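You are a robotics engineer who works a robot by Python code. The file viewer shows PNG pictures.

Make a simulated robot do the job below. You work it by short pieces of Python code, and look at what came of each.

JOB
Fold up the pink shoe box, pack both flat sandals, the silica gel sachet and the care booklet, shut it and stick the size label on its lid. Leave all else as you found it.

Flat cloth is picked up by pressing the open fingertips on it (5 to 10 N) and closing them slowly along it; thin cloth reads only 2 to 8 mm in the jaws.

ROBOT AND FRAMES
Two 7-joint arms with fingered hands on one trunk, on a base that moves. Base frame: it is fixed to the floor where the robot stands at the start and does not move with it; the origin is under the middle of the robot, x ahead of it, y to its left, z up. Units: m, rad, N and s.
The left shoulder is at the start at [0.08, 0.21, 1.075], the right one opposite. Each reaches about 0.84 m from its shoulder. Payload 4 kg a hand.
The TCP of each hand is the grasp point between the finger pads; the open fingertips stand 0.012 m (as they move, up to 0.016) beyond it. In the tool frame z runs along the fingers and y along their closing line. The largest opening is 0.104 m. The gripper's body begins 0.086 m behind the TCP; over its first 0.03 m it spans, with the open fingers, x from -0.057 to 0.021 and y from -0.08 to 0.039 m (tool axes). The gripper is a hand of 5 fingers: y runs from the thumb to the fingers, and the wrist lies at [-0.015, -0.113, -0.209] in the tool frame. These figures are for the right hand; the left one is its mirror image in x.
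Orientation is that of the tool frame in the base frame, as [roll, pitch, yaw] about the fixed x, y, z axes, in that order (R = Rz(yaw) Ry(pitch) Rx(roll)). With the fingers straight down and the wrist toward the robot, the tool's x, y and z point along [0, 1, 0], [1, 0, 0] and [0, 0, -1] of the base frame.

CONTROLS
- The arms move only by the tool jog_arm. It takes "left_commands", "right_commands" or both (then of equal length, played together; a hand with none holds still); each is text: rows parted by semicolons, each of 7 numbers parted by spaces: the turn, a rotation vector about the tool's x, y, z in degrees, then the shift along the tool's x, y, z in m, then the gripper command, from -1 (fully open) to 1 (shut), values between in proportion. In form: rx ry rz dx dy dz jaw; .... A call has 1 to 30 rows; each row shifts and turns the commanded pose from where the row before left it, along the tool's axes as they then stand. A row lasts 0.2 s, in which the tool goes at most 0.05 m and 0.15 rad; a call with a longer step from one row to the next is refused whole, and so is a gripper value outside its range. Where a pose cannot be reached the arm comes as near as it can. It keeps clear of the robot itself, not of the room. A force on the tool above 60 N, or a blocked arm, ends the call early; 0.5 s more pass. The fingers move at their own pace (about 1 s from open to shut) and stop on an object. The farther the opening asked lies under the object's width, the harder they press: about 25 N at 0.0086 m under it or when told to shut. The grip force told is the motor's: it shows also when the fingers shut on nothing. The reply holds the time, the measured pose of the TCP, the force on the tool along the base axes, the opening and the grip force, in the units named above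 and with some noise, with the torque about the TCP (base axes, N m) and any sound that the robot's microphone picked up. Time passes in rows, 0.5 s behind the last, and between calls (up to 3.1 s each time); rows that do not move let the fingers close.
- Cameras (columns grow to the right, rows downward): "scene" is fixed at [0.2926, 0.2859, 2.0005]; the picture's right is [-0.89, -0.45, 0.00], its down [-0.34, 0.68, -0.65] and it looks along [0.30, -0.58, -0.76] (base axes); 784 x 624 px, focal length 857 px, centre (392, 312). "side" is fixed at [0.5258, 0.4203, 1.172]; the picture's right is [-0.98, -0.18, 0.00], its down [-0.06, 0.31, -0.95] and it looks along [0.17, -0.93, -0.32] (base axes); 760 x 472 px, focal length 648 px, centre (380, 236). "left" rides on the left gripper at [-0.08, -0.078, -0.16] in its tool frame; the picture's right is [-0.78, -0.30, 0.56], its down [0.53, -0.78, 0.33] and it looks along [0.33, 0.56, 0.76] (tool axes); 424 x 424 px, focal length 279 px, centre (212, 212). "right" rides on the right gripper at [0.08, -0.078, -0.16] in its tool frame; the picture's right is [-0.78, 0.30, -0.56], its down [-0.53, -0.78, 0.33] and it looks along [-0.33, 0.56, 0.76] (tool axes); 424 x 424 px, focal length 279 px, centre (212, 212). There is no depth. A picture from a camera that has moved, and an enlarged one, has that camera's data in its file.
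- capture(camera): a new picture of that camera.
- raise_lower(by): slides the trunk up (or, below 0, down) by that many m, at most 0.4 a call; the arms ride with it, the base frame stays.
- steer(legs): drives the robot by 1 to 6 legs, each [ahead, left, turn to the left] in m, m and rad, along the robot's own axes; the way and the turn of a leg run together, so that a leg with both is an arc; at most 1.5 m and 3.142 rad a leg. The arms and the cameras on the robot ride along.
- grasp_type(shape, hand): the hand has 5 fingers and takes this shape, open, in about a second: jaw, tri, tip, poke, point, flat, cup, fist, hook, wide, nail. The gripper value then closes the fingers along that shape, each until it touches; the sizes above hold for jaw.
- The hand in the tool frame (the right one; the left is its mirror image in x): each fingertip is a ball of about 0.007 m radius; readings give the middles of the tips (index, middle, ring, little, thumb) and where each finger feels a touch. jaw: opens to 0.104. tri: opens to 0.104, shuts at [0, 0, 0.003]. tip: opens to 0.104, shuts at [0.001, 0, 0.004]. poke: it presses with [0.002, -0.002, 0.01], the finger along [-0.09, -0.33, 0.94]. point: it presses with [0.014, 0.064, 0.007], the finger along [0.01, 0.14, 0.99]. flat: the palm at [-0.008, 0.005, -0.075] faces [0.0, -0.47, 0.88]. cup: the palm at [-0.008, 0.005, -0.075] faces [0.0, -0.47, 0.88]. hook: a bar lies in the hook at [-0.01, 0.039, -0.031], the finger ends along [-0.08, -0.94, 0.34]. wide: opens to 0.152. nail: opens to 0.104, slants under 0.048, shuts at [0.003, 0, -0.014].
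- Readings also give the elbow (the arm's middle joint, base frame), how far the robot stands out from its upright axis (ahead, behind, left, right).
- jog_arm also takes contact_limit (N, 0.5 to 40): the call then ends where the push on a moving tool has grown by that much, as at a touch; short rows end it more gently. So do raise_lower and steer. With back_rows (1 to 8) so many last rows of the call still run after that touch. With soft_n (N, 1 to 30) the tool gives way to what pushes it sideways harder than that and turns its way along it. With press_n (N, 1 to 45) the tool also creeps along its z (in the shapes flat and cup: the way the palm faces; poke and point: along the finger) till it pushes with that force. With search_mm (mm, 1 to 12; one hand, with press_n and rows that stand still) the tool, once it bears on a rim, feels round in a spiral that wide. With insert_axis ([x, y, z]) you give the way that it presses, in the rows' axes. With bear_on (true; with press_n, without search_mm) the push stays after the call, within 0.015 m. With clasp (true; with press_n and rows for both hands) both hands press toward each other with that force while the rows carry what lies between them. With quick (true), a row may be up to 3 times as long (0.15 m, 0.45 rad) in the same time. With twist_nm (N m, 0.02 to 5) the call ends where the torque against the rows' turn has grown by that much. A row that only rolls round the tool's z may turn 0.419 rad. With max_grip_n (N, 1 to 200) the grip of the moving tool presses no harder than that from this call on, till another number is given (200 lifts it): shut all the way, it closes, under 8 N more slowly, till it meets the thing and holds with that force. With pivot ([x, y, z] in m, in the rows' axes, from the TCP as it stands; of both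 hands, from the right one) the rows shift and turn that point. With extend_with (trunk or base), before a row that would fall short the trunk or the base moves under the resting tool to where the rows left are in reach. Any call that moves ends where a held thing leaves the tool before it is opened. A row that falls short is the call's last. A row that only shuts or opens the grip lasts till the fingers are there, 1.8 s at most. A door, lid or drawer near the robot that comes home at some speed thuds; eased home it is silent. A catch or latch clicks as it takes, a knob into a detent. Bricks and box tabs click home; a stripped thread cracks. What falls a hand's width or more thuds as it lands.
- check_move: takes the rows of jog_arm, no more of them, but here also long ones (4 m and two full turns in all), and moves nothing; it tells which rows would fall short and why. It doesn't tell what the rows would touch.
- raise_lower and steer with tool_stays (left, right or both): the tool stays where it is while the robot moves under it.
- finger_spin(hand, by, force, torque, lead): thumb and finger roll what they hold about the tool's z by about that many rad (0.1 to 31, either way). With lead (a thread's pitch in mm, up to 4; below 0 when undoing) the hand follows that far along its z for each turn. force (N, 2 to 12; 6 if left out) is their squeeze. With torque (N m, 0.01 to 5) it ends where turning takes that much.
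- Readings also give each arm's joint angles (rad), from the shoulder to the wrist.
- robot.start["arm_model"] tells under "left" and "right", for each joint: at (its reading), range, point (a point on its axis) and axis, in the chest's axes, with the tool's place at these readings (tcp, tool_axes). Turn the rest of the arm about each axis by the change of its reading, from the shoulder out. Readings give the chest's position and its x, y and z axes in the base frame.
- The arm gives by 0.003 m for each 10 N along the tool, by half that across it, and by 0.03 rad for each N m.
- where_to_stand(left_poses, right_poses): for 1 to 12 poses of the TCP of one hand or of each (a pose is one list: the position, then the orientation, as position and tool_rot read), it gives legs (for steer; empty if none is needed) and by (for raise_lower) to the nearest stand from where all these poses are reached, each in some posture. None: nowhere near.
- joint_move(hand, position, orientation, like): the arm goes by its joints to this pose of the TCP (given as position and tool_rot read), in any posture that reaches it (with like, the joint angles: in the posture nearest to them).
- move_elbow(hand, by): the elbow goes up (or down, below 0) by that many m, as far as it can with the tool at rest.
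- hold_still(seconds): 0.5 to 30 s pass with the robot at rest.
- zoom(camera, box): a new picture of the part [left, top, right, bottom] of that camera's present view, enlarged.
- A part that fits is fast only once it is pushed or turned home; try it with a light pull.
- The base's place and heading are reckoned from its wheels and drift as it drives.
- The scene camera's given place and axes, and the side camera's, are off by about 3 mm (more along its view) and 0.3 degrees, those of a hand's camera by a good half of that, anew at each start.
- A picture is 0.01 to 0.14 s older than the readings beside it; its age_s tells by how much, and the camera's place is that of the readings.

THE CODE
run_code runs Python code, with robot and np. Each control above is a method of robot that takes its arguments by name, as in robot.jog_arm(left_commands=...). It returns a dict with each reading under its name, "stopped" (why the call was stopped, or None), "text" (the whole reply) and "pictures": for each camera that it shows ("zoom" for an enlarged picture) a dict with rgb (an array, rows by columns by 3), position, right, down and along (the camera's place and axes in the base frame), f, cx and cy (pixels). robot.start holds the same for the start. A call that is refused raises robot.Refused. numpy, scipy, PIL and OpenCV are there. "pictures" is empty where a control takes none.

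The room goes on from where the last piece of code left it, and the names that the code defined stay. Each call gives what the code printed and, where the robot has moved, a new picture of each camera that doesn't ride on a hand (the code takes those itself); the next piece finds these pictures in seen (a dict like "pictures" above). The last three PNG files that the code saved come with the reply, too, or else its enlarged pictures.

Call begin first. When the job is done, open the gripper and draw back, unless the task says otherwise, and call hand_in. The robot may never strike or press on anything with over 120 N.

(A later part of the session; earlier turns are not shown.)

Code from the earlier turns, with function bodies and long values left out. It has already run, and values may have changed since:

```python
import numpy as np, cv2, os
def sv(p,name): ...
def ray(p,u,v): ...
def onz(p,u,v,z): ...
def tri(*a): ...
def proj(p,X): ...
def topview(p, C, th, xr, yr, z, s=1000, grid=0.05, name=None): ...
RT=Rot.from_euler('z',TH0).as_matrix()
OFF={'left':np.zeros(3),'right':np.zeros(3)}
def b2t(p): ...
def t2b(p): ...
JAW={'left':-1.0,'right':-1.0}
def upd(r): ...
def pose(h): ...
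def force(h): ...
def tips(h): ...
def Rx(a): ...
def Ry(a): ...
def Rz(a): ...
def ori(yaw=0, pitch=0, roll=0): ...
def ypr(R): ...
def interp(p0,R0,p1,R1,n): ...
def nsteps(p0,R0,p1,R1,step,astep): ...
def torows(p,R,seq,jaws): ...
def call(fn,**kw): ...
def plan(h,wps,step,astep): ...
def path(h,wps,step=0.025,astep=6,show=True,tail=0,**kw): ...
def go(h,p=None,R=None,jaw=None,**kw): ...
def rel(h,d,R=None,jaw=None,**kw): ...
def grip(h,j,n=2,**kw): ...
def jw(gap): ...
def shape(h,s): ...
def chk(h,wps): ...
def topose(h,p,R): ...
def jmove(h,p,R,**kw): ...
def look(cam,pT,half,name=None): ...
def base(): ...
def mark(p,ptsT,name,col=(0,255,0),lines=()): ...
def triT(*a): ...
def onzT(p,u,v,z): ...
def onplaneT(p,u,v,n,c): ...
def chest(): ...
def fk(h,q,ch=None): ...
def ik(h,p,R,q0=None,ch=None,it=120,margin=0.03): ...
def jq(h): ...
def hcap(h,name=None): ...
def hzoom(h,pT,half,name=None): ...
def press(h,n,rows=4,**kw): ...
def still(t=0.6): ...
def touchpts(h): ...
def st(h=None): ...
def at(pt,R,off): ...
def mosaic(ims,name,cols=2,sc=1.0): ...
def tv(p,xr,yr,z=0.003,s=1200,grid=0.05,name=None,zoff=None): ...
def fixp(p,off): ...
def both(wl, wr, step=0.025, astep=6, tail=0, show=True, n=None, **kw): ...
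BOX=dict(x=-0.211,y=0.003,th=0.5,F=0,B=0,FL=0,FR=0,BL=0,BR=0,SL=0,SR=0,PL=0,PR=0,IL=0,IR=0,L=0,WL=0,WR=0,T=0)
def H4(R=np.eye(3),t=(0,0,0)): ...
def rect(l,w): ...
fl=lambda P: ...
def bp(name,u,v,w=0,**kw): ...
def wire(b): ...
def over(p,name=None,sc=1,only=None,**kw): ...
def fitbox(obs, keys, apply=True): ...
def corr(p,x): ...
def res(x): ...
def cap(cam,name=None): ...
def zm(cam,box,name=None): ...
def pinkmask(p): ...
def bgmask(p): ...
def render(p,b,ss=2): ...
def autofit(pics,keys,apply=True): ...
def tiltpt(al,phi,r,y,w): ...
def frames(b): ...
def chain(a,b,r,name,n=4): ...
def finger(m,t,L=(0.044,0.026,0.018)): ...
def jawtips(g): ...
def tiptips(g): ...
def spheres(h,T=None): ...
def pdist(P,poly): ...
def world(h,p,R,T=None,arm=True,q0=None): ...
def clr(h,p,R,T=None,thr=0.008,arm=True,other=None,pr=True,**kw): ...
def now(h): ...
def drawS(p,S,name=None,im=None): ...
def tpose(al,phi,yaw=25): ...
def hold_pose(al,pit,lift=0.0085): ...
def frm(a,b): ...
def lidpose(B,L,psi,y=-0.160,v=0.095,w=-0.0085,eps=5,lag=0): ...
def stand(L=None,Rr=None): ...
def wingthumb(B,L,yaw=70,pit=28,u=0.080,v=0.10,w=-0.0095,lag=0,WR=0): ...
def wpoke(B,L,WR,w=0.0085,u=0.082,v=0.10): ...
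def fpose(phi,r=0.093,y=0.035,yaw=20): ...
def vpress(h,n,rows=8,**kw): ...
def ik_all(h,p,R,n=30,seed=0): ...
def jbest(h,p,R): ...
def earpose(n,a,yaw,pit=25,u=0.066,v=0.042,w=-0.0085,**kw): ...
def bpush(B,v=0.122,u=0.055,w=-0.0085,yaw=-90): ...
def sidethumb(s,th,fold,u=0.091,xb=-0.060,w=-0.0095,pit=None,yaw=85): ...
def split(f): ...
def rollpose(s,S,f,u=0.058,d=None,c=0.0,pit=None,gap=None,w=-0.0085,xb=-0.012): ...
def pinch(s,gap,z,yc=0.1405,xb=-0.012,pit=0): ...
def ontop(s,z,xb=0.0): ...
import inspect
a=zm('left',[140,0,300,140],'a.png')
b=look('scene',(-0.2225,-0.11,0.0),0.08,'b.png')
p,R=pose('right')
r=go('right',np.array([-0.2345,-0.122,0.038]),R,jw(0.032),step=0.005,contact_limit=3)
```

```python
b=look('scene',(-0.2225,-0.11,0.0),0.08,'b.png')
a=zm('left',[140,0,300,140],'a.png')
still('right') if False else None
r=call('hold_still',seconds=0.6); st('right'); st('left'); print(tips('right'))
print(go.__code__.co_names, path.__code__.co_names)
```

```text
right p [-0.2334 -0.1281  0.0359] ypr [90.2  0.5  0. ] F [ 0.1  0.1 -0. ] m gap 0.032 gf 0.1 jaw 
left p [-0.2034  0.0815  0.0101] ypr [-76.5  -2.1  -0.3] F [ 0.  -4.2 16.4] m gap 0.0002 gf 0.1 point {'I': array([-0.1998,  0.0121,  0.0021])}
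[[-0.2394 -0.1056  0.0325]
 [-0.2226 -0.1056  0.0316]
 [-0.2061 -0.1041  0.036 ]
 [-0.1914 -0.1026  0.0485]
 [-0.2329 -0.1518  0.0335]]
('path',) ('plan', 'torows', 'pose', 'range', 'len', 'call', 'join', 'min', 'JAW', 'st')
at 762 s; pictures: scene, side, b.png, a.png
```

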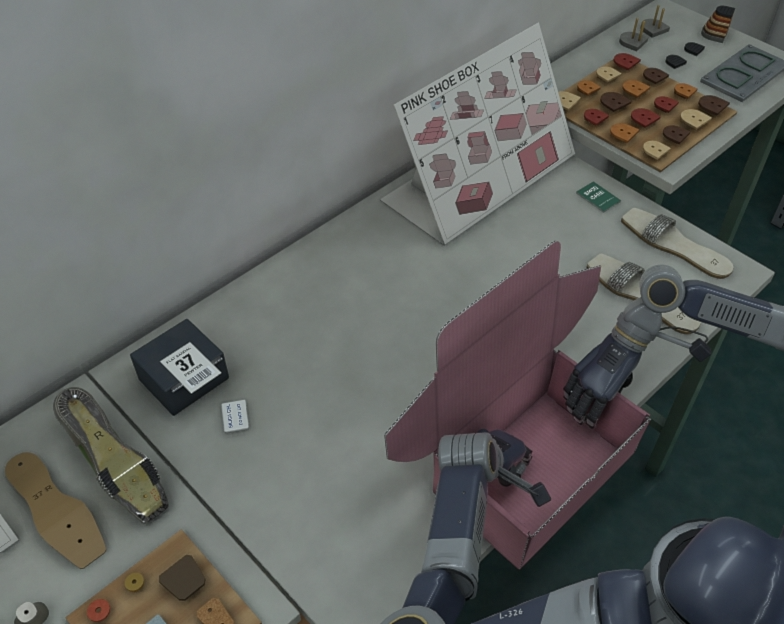

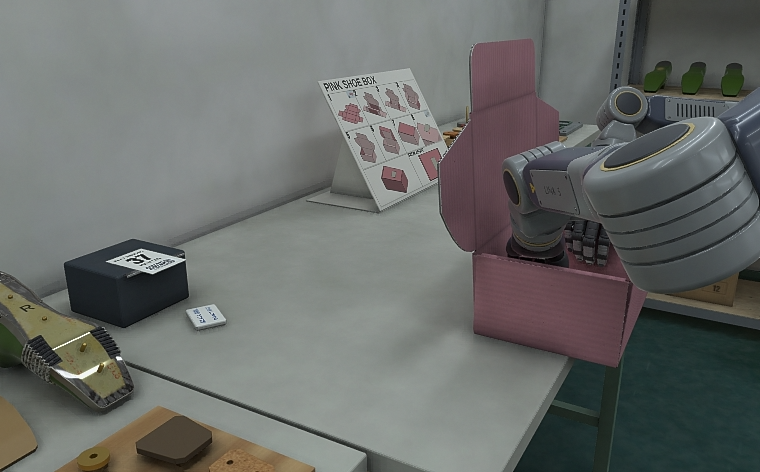

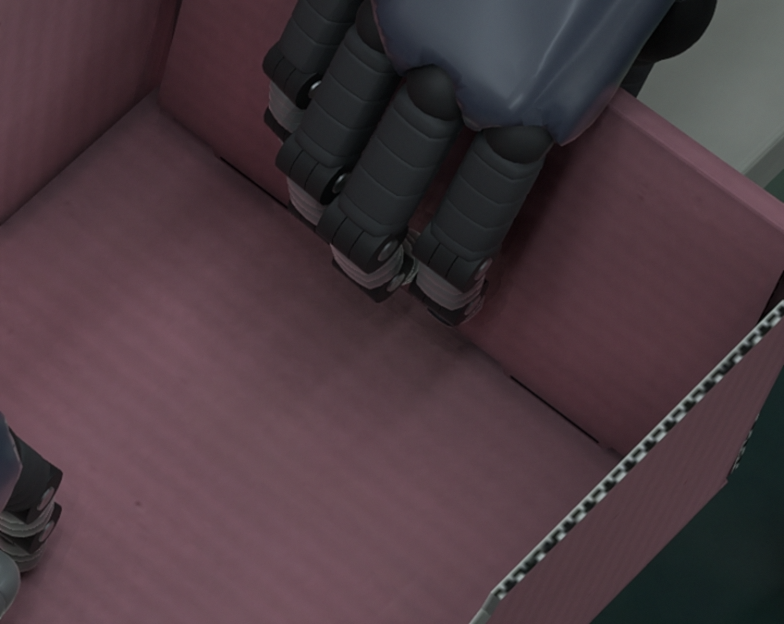

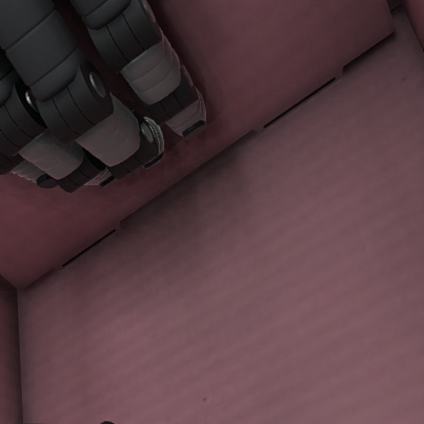

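```python
p,R=pose('right')
r=go('right',np.array([-0.2335,-0.1245,0.038]),R,jw(0.02),step=0.003)
r=grip('right',1,3)
print(r['right_touch'])
b=look('scene',(-0.2225,-0.11,0.0),0.08,'b.png')
a=zm('left',[140,0,300,140],'a.png')
```

```text
right p [-0.2342 -0.1231  0.0398] ypr [90.2  0.5  0. ] F [-0.6 -1.   0.2]  gap 0.0228 gf 9.3 jaw {'T': array([-0.2355, -0.1299,  0.0379])}
right p [-0.2334 -0.125   0.0387] ypr [90.3  0.5  0.1] F [-0.5 -2.5 -0. ] m gap 0.0111 gf 24.8 jaw {'I': array([-0.2387, -0.1188,  0.0356]), 'M': array([-0.2219, -0.1188,  0.0353]), 'R': array([-0.2065, -0.1192,  0.0397]), 'L': array([-0.1905, -0.1177,  0.0508]), 'T': array([-0.2344, -0.1275,  0.0381])}
[[0.0052, 0.0062, 0.0032], [-0.0116, 0.0061, 0.0034], [-0.0269, 0.0056, -0.001], [-0.0429, 0.0072, -0.0121], [0.001, -0.0025, 0.0006]]
at 765 s; pictures: scene, side, b.png, a.png
```

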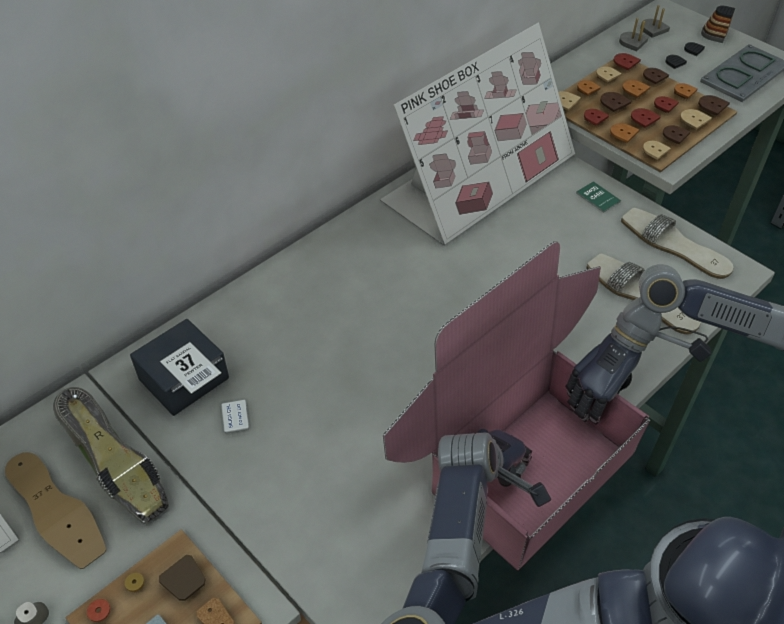

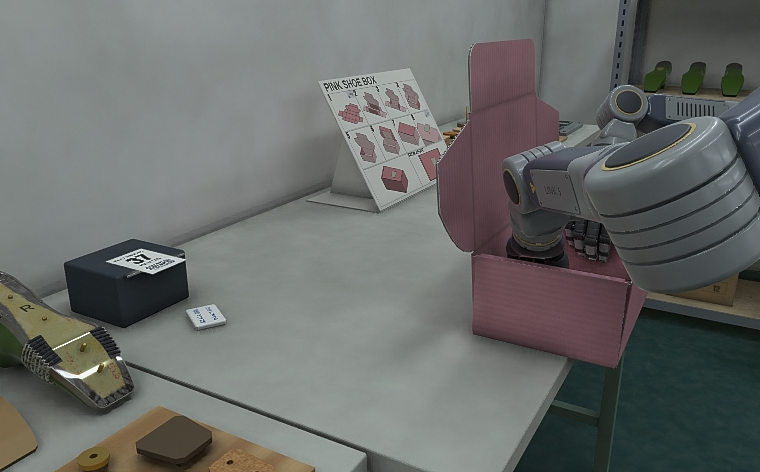

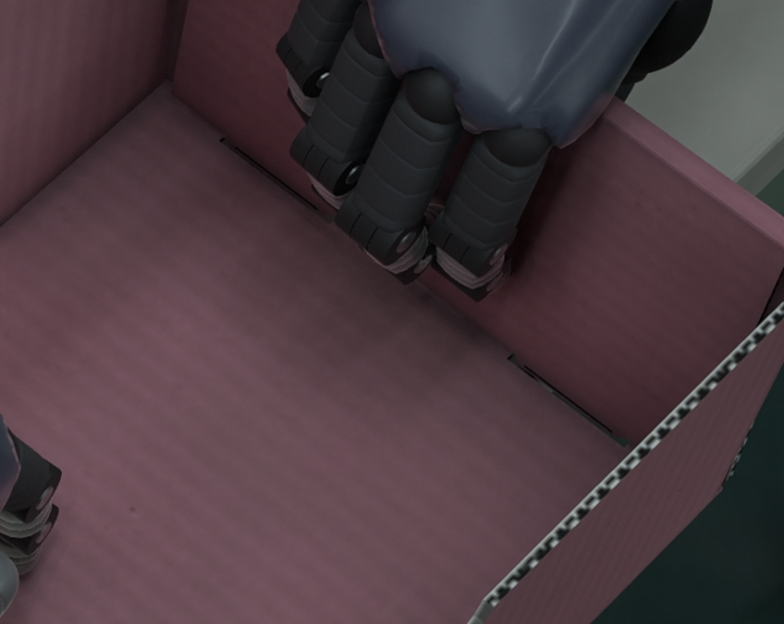

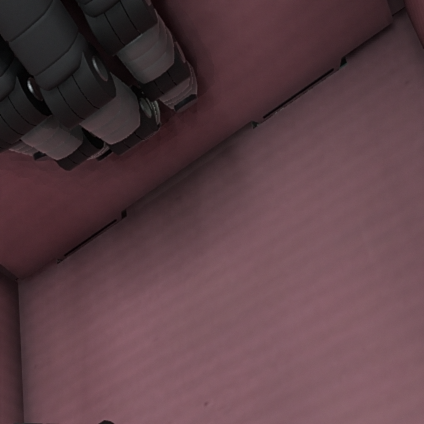

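```python
BOX.update(SR=90,PR=90,IR=90)
grip('right',jw(0.046),3)
p,R=pose('right')
go('right',np.array([p[0],p[1],0.145]),R,jw(0.046),step=0.015)
b=look('scene',(-0.2225,-0.11,0.03),0.12,'b.png')
a=zm('left',[140,0,300,140],'a.png')
for z in (0.17,0.135,0.112): print(z, ontop('R',z)[0], clr('right',*ontop('R',z),'nail',other=now('left')) if False else '')
```

```text
right p [-0.2348 -0.1237  0.0395] ypr [90.2  0.5  0. ] F [-0.3 -0.9  0.1] m gap 0.0456 gf 0.1 jaw 
right p [-0.2347 -0.1238  0.1432] ypr [90.2  0.5  0. ] F [ 0.3 -0.1  0.1]  gap 0.0461 gf 0.1 jaw 
0.17 [-0.2207 -0.0882  0.156 ] 
0.135 [-0.2207 -0.0882  0.121 ] 
0.112 [-0.2207 -0.0882  0.098 ]
at 768 s; pictures: scene, side, b.png, a.png
```

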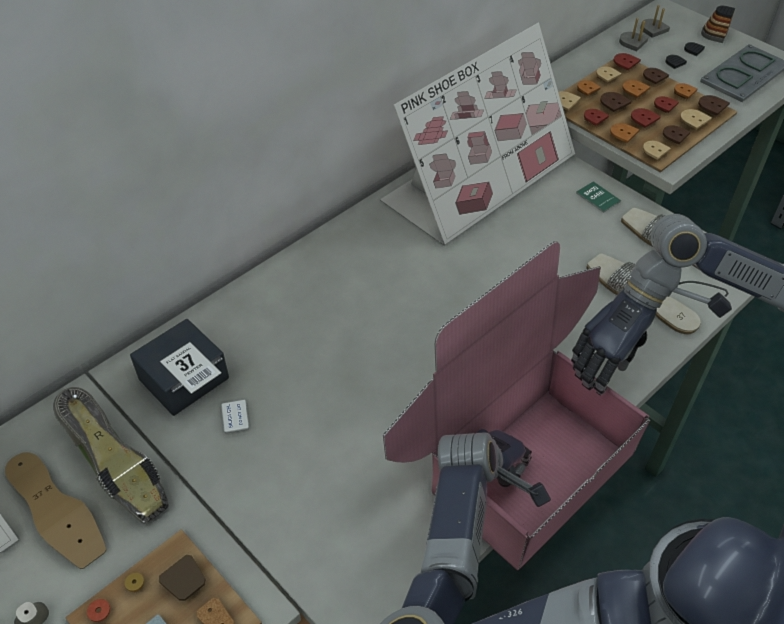

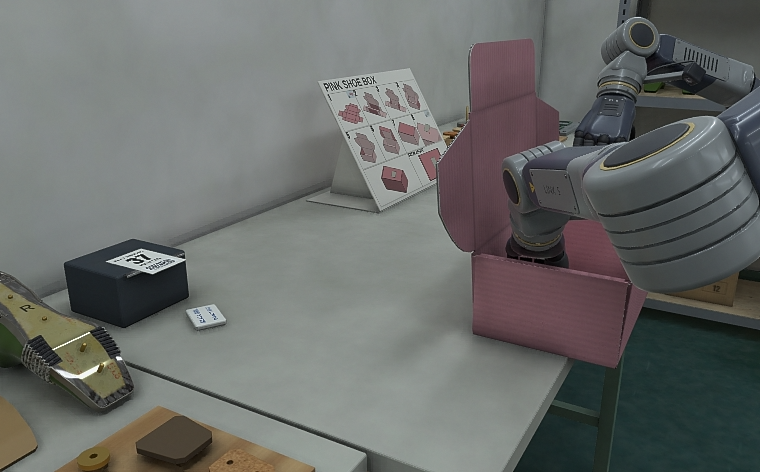

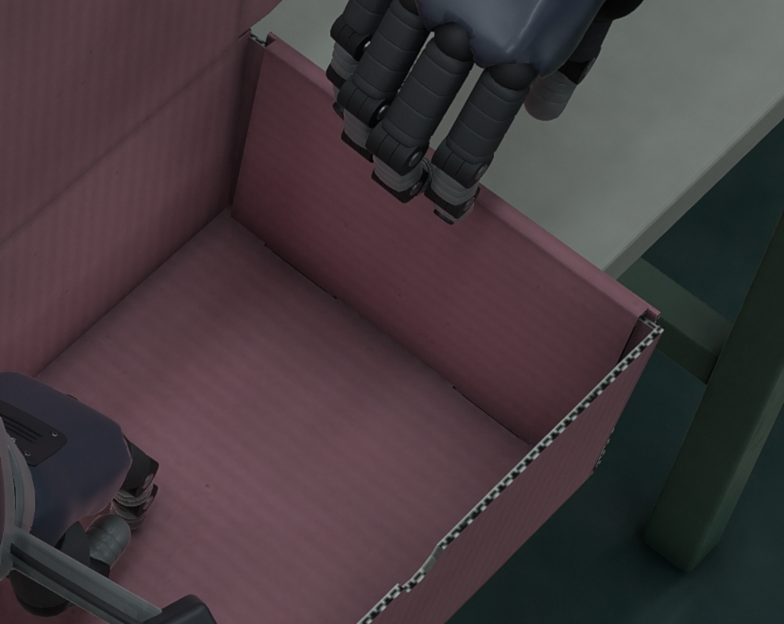

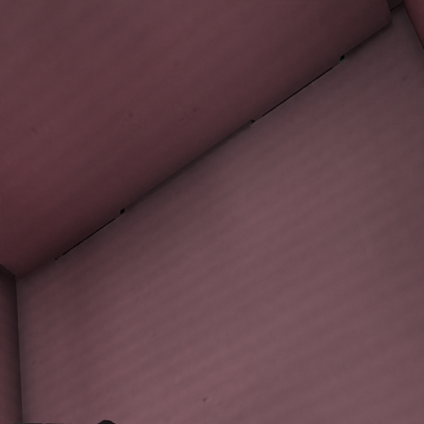

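```python
go('right',ontop('R',0.17)[0],ontop('R',0.17)[1],jw(0.046),step=0.015)
shape('right','nail')
grip('right',jw(0.046),3)
print(tips('right'))
go('right',*ontop('R',0.135),jw(0.046),step=0.01,contact_limit=3)
print(tips('right'))
b=look('scene',(-0.2225,-0.11,0.08),0.12,'b.png')
a=hcap('right','a.png')
```

```text
right p [-0.2208 -0.0875  0.1552] ypr [90.2 -0.1  0.1] F [ 0.9 -0.2  0.2]  gap 0.0461 gf 0.1 jaw 
right p [-0.2208 -0.0877  0.1551] ypr [90.2 -0.1  0.1] F [ 0.1 -0.2  0.1] m gap 0.045 gf 0.1 nail 
[[-0.2223 -0.0576  0.169 ]
 [-0.2119 -0.0921  0.2029]
 [-0.1949 -0.0939  0.2098]
 [-0.1856 -0.0965  0.2172]
 [-0.2218 -0.1175  0.1704]]
right p [-0.2196 -0.0886  0.1241] ypr [90.7 -0.2  0.1] F [-1.4 -0.4  0.1]  gap 0.045 gf 0.0 nail 
[[-0.2215 -0.0585  0.138 ]
 [-0.2107 -0.0928  0.1719]
 [-0.1937 -0.0945  0.1788]
 [-0.1844 -0.097   0.1862]
 [-0.2204 -0.1184  0.1394]]
at 775 s; pictures: scene, side, b.png, a.png
```

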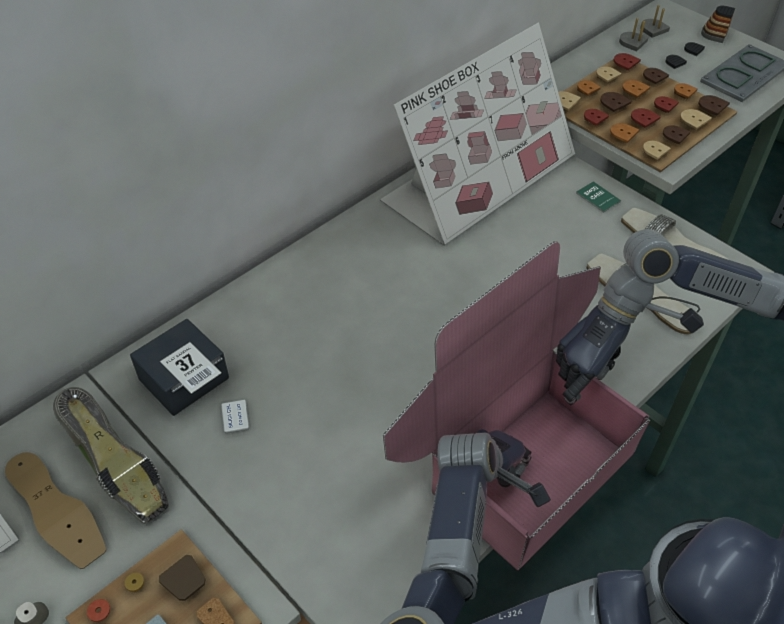

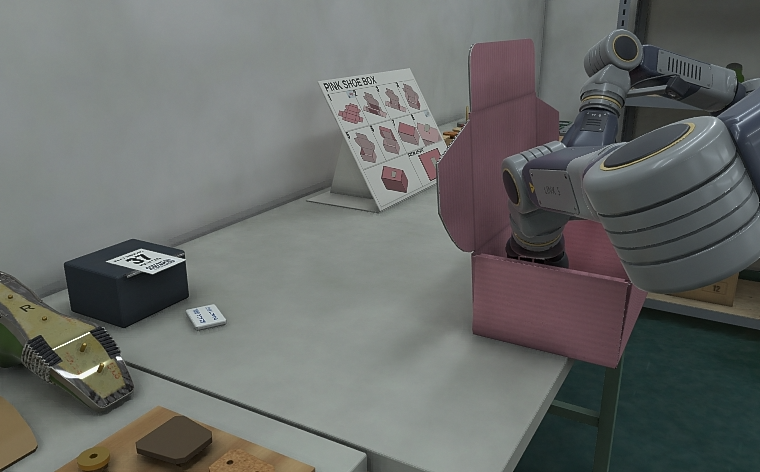

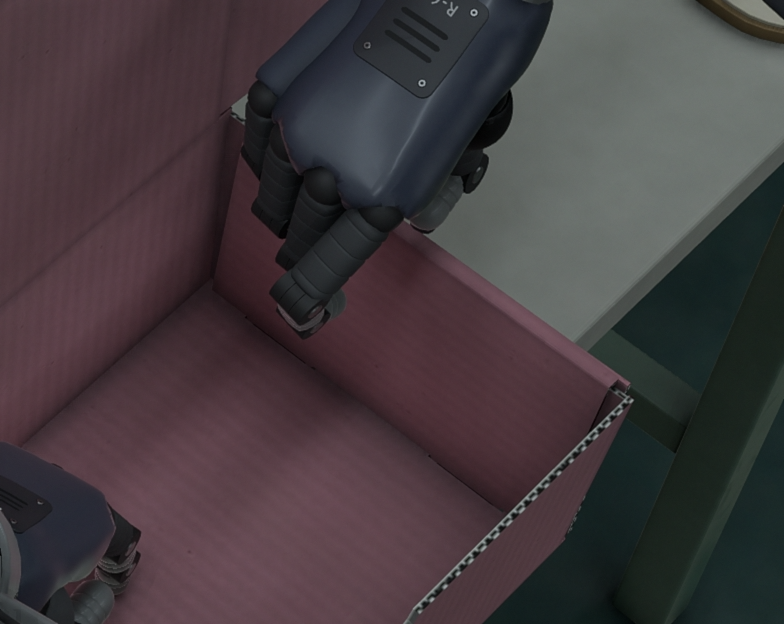

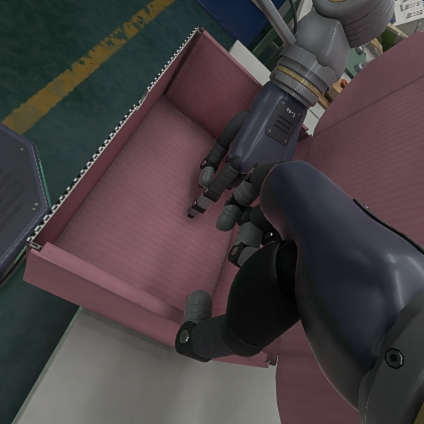

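```python
r=go('right',*ontop('R',0.110),jw(0.046),step=0.004,contact_limit=3)
print(tips('right')[4])
r=press('right',8,5)
print(tips('right')[4])
b=look('scene',(-0.2225,-0.11,0.06),0.12,'b.png')
a=zm('left',[140,0,300,140],'a.png')
```

```text
>> heard: click, click | stopped in row 7 (right hand): the force on the tool changed by as much as was asked; the commanded pose now lies on the row's line, as far along as the tool got
right p [-0.2193 -0.0871  0.1065] ypr [90.6 -0.  -0.3] F [-0.2  0.6  1.3]  gap 0.045 gf 0.1 nail {'T': array([-0.2162, -0.1197,  0.1132])}
[-0.2202 -0.1169  0.1217]
right p [-0.2198 -0.087   0.106 ] ypr [90.7 -0.1 -0.4] F [ 0.5 -0.1  6.4] m gap 0.0454 gf 0.1 nail {'T': array([-0.2164, -0.1184,  0.1132])}
[-0.2206 -0.1167  0.1213]
at 778 s; pictures: scene, side, b.png, a.png
```

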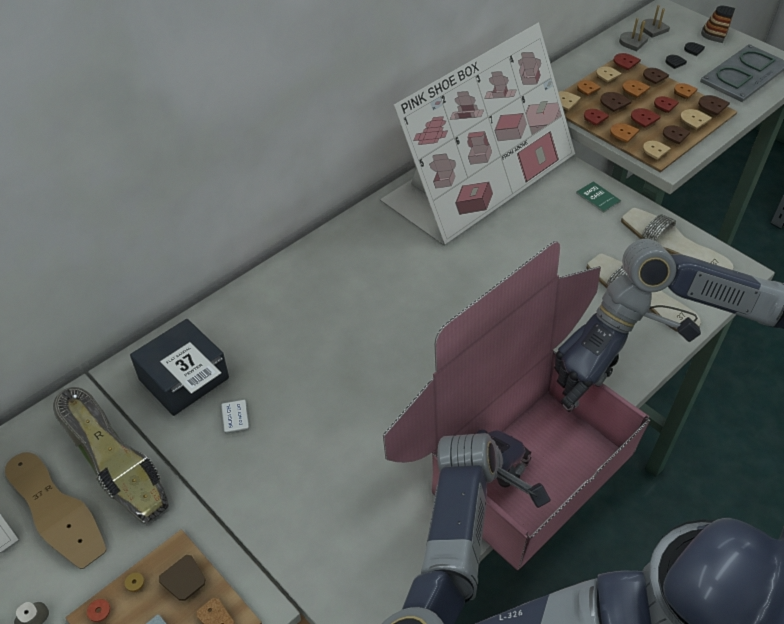

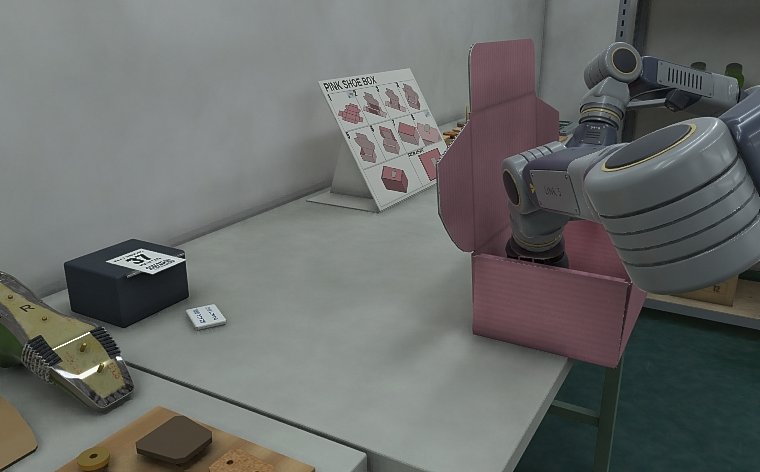

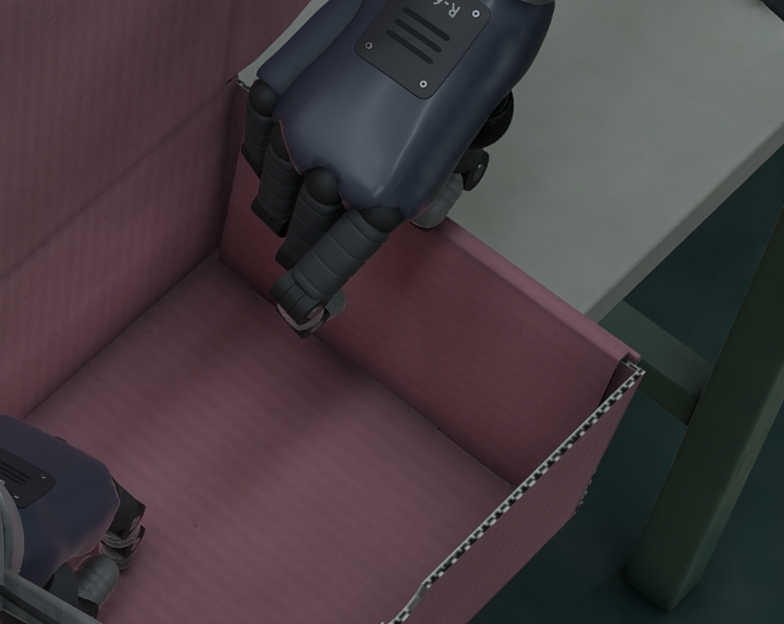

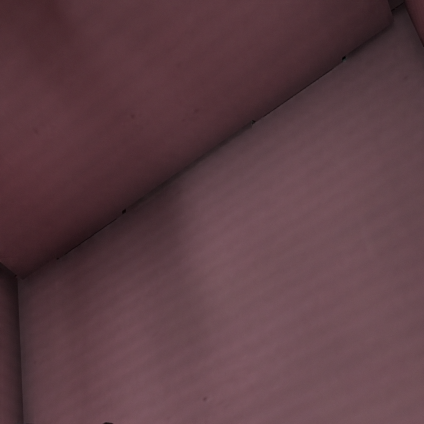

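```python
rel('right',np.array([0,0,0.05]))
rel('left',np.array([0,0,0.03]),step=0.01)
p,R=pose('left')
go('left',np.array([p[0]-0.02,p[1],0.17]),R)
shape('right','jaw')
print(pinch('L',0.04,0.16)[0],pinch('R',0.04,0.16)[0])
print(chk('left',[pinch('L',0.04,0.17),pinch('L',0.04,0.08)]))
```

```text
right p [-0.22   -0.0882  0.1525] ypr [90.6  0.1 -0.2] F [0.1 0.1 0.4]  gap 0.046 gf 0.0 nail 
left p [-0.2034  0.0855  0.0339] ypr [-76.6  -4.8   0.1] F [-0.4  0.8 -0.3]  gap 0.0959 gf 0.1 point 
left p [-0.2222  0.0879  0.1683] ypr [-76.6  -4.8   0.1] F [-1.   0.5 -0.1]  gap 0.0959 gf 0.1 point 
[-0.2356  0.157   0.16  ] [-0.2334 -0.124   0.16  ]
every row is in reach
left fingertips at the last pose, as now bent (base frame): [[0.408, -0.378, 0.861], [0.452, -0.321, 0.919], [0.466, -0.323, 0.923], [0.479, -0.327, 0.928], [0.413, -0.348, 0.888]]
{'stopped': None, 'text': 'every row is in reach\nleft fingertips at the last pose, as now bent (base frame): [[0.408, -0.378, 0.861], [0.452, -0.321, 0.919], [0.466, -0.323, 0.923], [0.479, -0.327, 0.928], [0.413, -0.348, 0.888]]', 'every row is in reach': '', 'left fingertips at the last pose, as now bent (base frame)': [[0.408, -0.378, 0.861], [0.452, -0.321, 0.919], [0.466, -0.323, 0.923], [0.479, -0.327, 0.928], [0.413, -0.348, 0.888]], 'pictures': {}}
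at 784 s; pictures: scene, side
```

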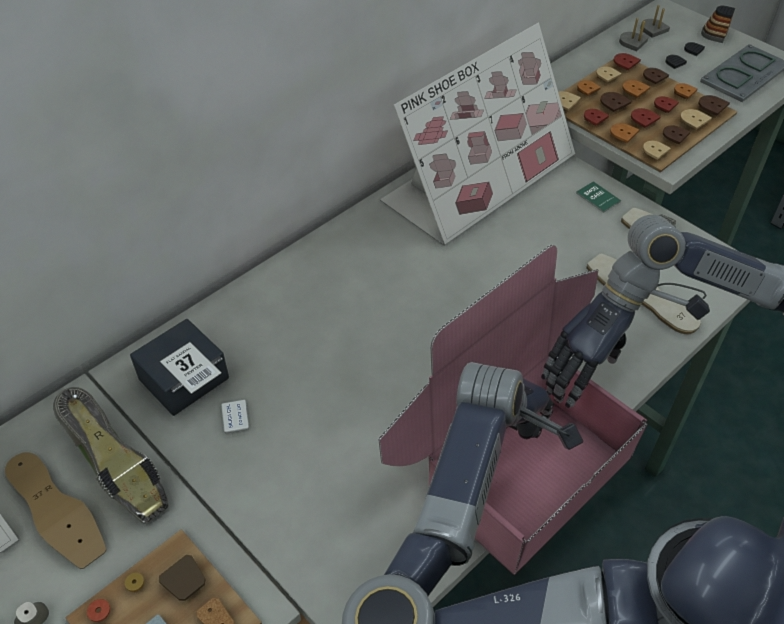

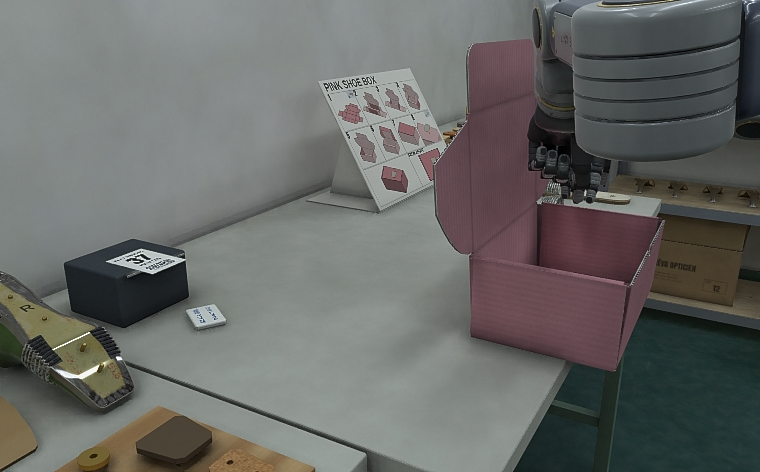

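```python
p,R,j=pinch('L',0.045,0.17)
go('left',p+np.array([0,0.01,0]),R)
shape('left','jaw'); grip('left',jw(0.045),2)
p,R,j=pinch('R',0.045,0.17)
go('right',p,R,j)
sc=cap('scene'); sd=cap('side')
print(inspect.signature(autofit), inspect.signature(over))
autofit([sc,sd],['x','y','th','B','L','WL'])
print(BOX)
```

```text
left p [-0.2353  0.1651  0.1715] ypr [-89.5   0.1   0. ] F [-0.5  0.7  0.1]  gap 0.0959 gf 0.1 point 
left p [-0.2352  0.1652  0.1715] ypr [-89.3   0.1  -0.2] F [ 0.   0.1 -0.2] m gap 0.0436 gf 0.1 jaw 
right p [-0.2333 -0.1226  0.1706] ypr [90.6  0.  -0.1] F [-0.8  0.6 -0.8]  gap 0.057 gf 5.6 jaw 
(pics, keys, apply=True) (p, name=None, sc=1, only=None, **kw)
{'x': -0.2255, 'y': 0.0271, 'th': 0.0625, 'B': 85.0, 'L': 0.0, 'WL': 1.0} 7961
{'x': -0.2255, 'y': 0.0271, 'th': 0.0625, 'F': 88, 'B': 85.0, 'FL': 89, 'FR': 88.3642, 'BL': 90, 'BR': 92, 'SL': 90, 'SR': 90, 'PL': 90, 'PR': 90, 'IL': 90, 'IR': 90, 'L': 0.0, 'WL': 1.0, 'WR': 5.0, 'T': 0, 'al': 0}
at 792 s; pictures: scene, side
```

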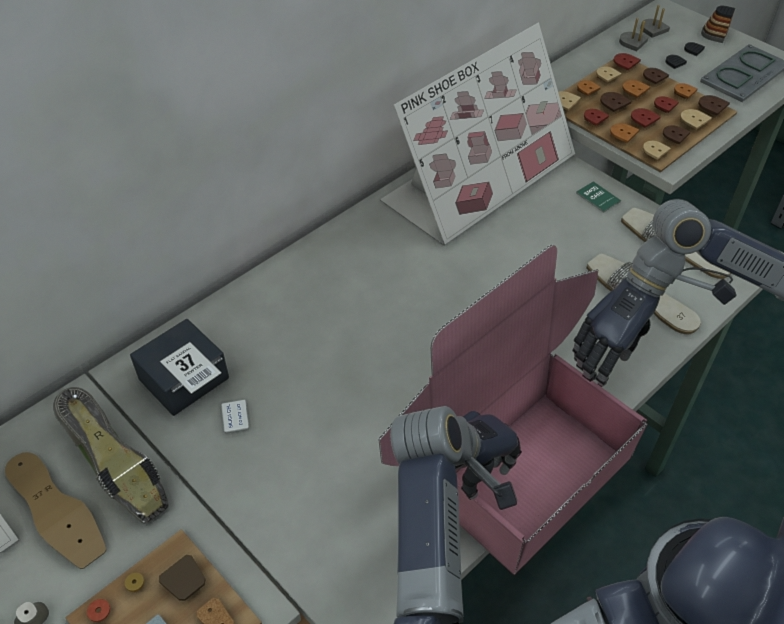

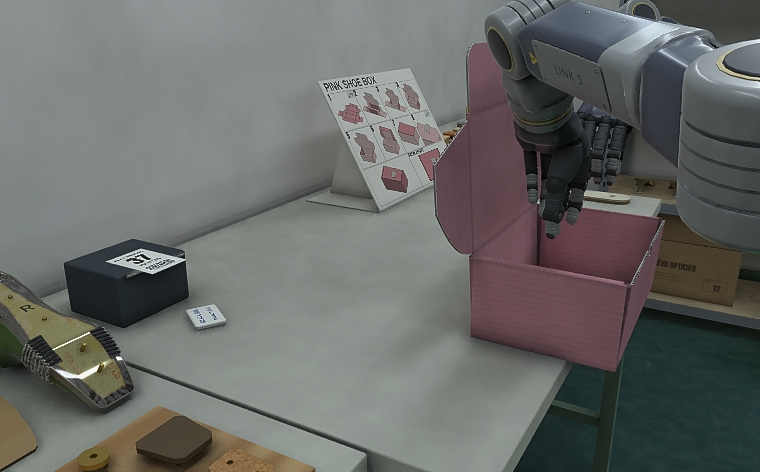

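```python
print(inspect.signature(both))
both([pinch('L',0.045,0.16,xb=0)],[pinch('R',0.045,0.16,xb=0)])
both([pinch('L',0.045,0.08,xb=0)],[pinch('R',0.045,0.08,xb=0)],step=0.012,contact_limit=3)
both([pinch('L',0.016,0.08,xb=0)],[pinch('R',0.016,0.08,xb=0)],tail=3)
```

```text
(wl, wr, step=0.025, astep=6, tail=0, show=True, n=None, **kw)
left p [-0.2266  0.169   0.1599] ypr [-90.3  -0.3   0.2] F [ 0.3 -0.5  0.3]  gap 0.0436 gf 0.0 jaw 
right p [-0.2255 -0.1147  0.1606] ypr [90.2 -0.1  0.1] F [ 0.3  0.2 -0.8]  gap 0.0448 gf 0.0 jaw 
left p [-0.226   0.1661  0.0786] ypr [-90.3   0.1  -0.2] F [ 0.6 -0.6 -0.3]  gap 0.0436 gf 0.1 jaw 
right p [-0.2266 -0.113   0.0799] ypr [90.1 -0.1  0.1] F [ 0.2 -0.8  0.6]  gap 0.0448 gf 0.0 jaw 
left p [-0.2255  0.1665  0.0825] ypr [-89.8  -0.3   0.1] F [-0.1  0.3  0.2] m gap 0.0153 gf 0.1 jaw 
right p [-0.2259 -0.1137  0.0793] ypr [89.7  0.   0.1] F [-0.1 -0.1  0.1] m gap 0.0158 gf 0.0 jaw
at 799 s; pictures: scene, side
```

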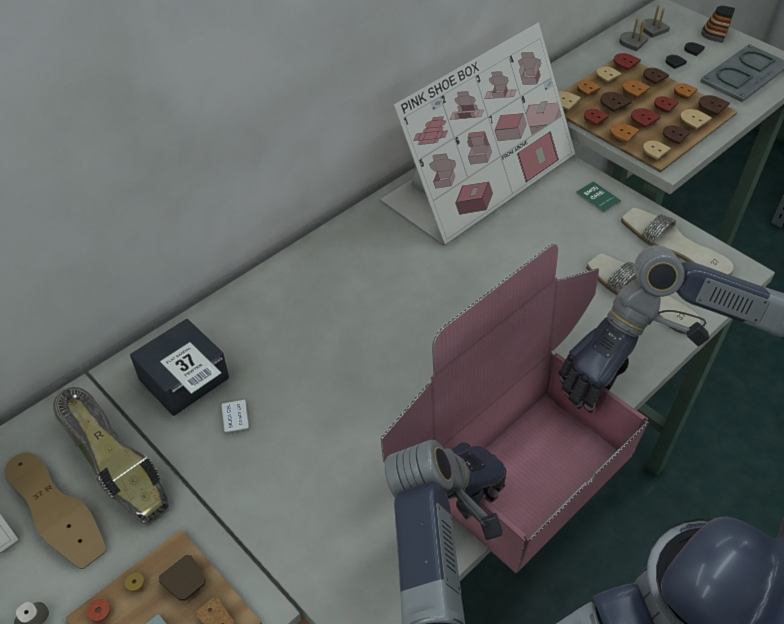

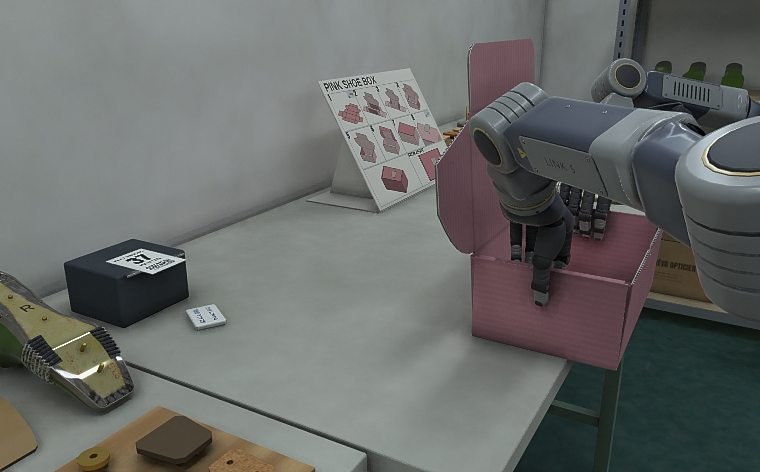

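```python
pl,Rl=pose('left'); pr,Rr=pose('right')
both([(pl,Rl,jw(0.007))],[(pr,Rr,jw(0.007))],tail=3)
pl,Rl=pose('left'); pr,Rr=pose('right')
d=np.array([0.09,0,0]); u=np.array([0,0,0.002])
print(chk('left',[(pl+d,Rl,jw(0.007))])['text'][:60]); print(chk('right',[(pr+d,Rr,jw(0.007))])['text'][:60])
```

```text
left p [-0.2249  0.1698  0.0818] ypr [-89.7  -0.4   0.1] F [0.1 3.1 0.1] m gap 0.011 gf 11.3 jaw {'I': array([-0.2306,  0.1645,  0.0794]), 'M': array([-0.2137,  0.1648,  0.079 ]), 'R': array([-0.198 ,  0.1653,  0.0816]), 'T': array([-0.2246,  0.1746,  0.0802])}
right p [-0.2259 -0.1152  0.0787] ypr [89.7 -0.1 -0.1] F [-0.1 -3.3  0.1] m gap 0.0119 gf 15.6 jaw {'I': array([-0.232 , -0.1103,  0.0752]), 'M': array([-0.2147, -0.1103,  0.0752]), 'R': array([-0.1979, -0.1104,  0.0787]), 'T': array([-0.2269, -0.1194,  0.0768])}
every row is in reach
left fingertips at the last pose, as now bent (base frame): [[0.531, -0.353, 0.858], [0.547, -0.359, 0.858], [0.562, -0.364, 0.861], [0.577, -0.369, 0.873], [0.543, -0.336, 0.859]]
every row is in reach
left fingertips at the last pose, as n
every row is in reach
right fingertips at the last pose, as now bent (base frame): [[0.444, -0.6, 0.855], [0.46, -0.605, 0.855], [0.476, -0.611, 0.858], [0.49, -0.615, 0.87], [0.442, -0.621, 0.856]]
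every row is in reach
right fingertips at the last pose, as
at 800 s; pictures: scene, side
```

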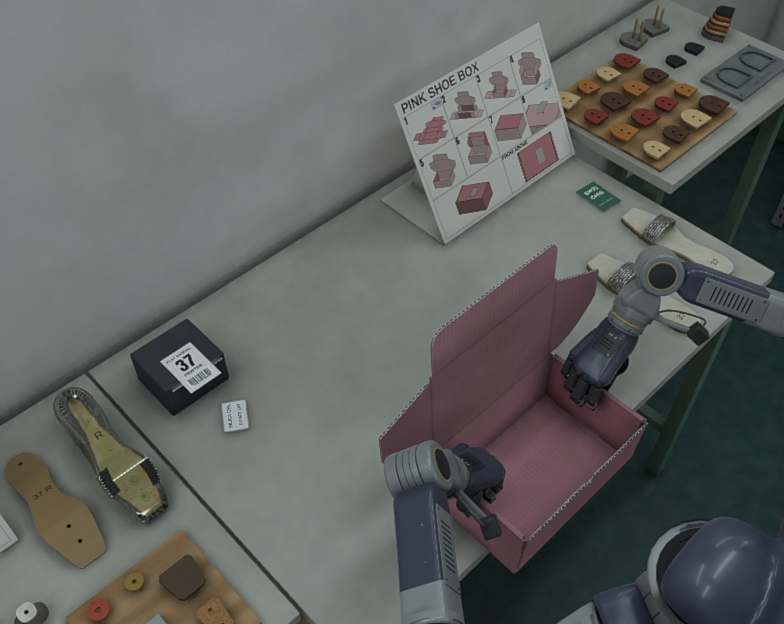

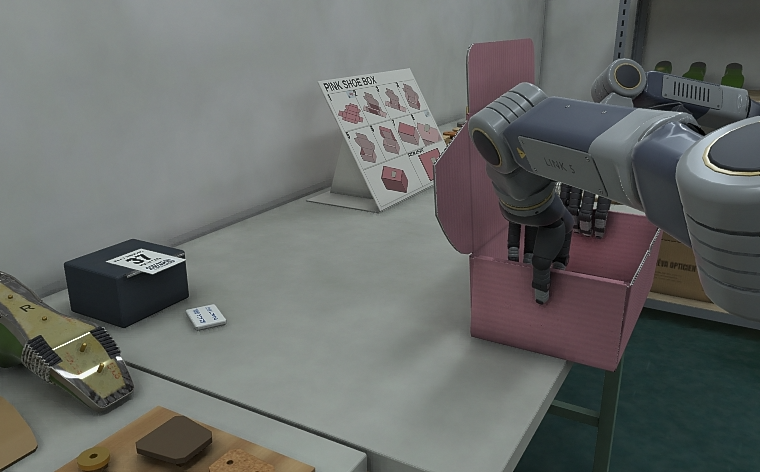

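```python
u=np.array([0,0,0.005]); j=jw(0.007)
both([(pl+u,Rl,j),(pl+u+d,Rl,j)],[(pr+u,Rr,j),(pr+u+d,Rr,j)],step=0.01,tail=3)
both([(pl+d,Rl,j)],[(pr+d,Rr,j)],step=0.003,tail=3)
```

```text
left p [-0.1355  0.1701  0.0861] ypr [-89.7  -0.4   0.1] F [ 0.2  3.4 -0.6] m gap 0.0102 gf 9.1 jaw {'I': array([-0.1409,  0.1658,  0.0829]), 'M': array([-0.1245,  0.1659,  0.083 ]), 'R': array([-0.1078,  0.1662,  0.0864]), 'T': array([-0.1357,  0.1766,  0.0849])}
right p [-0.1336 -0.1135  0.0846] ypr [89.8 -0.   0.2] F [-0.4 -3.2 -1.2] m gap 0.0099 gf 9.3 jaw {'I': array([-0.1395, -0.1102,  0.0825]), 'M': array([-0.1227, -0.1083,  0.0813]), 'R': array([-0.1052, -0.1084,  0.0845]), 'L': array([-0.09  , -0.1082,  0.0958]), 'T': array([-0.134 , -0.1184,  0.083 ])}
left p [-0.1355  0.1687  0.0829] ypr [-89.7  -0.4   0.1] F [ 0.1  2.7 -0.6] m gap 0.0103 gf 9.9 jaw {'I': array([-0.1411,  0.1647,  0.0794]), 'M': array([-0.1248,  0.1647,  0.0801]), 'R': array([-0.1078,  0.1649,  0.0828]), 'L': array([-0.0934,  0.1655,  0.096 ]), 'T': array([-0.1358,  0.1749,  0.0818])}
right p [-0.1369 -0.1144  0.079 ] ypr [89.8  0.   0.1] F [ 0.3 -2.3  1. ] m gap 0.0099 gf 8.9 jaw {'I': array([-0.1422, -0.1096,  0.0763]), 'M': array([-0.1251, -0.109 ,  0.0756]), 'R': array([-0.1089, -0.1095,  0.0789]), 'L': array([-0.0943, -0.1095,  0.0922]), 'T': array([-0.1377, -0.1188,  0.0769])}
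at 805 s; pictures: scene, side
```

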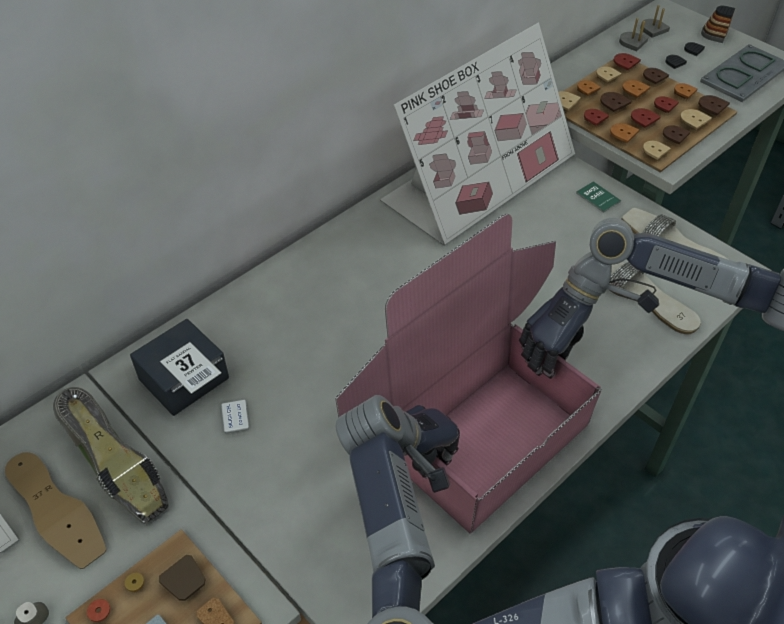

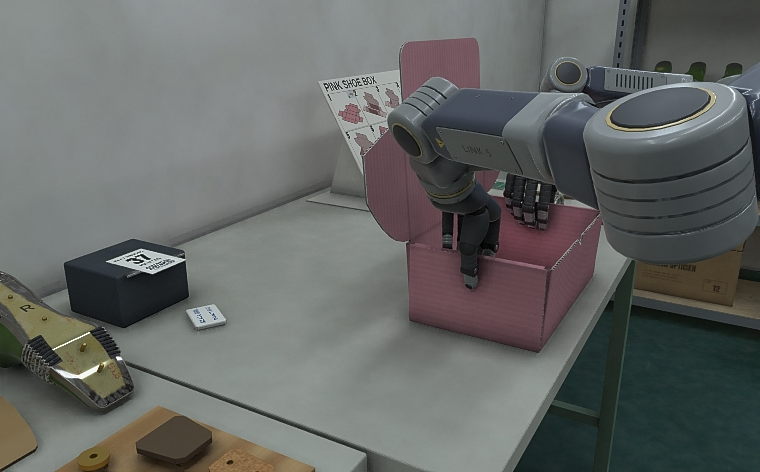

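```python
pl,Rl=pose('left'); pr,Rr=pose('right')
both([(pl,Rl,jw(0.045))],[(pr,Rr,jw(0.045))],tail=2)
both([(pl+[0,0,0.08],Rl,jw(0.045)),(pl+[-0.08,0.1,0.13],Rl,jw(0.045))],[(pr+[0,0,0.08],Rr,jw(0.045)),(pr+[-0.06,-0.08,0.13],Rr,jw(0.045))])
BOX['x']+=0.09
sc=cap('scene'); sd=cap('side')
autofit([sc,sd],['x','y','th','B','L','WL','WR'])
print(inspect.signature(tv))
over(sc,'a.png'); over(sd,'b.png')
```

```text
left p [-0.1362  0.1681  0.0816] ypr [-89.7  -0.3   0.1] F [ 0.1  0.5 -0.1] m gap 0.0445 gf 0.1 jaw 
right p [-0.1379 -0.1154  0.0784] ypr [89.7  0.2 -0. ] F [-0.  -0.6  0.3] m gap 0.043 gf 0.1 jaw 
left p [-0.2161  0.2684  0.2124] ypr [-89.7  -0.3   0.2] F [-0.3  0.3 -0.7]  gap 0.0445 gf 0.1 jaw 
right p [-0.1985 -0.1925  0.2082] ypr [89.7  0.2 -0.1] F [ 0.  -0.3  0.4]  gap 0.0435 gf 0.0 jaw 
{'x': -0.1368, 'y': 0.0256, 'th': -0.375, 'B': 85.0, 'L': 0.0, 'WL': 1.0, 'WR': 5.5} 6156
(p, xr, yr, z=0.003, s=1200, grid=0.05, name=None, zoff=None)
at 809 s; pictures: scene, side, a.png, b.png
```

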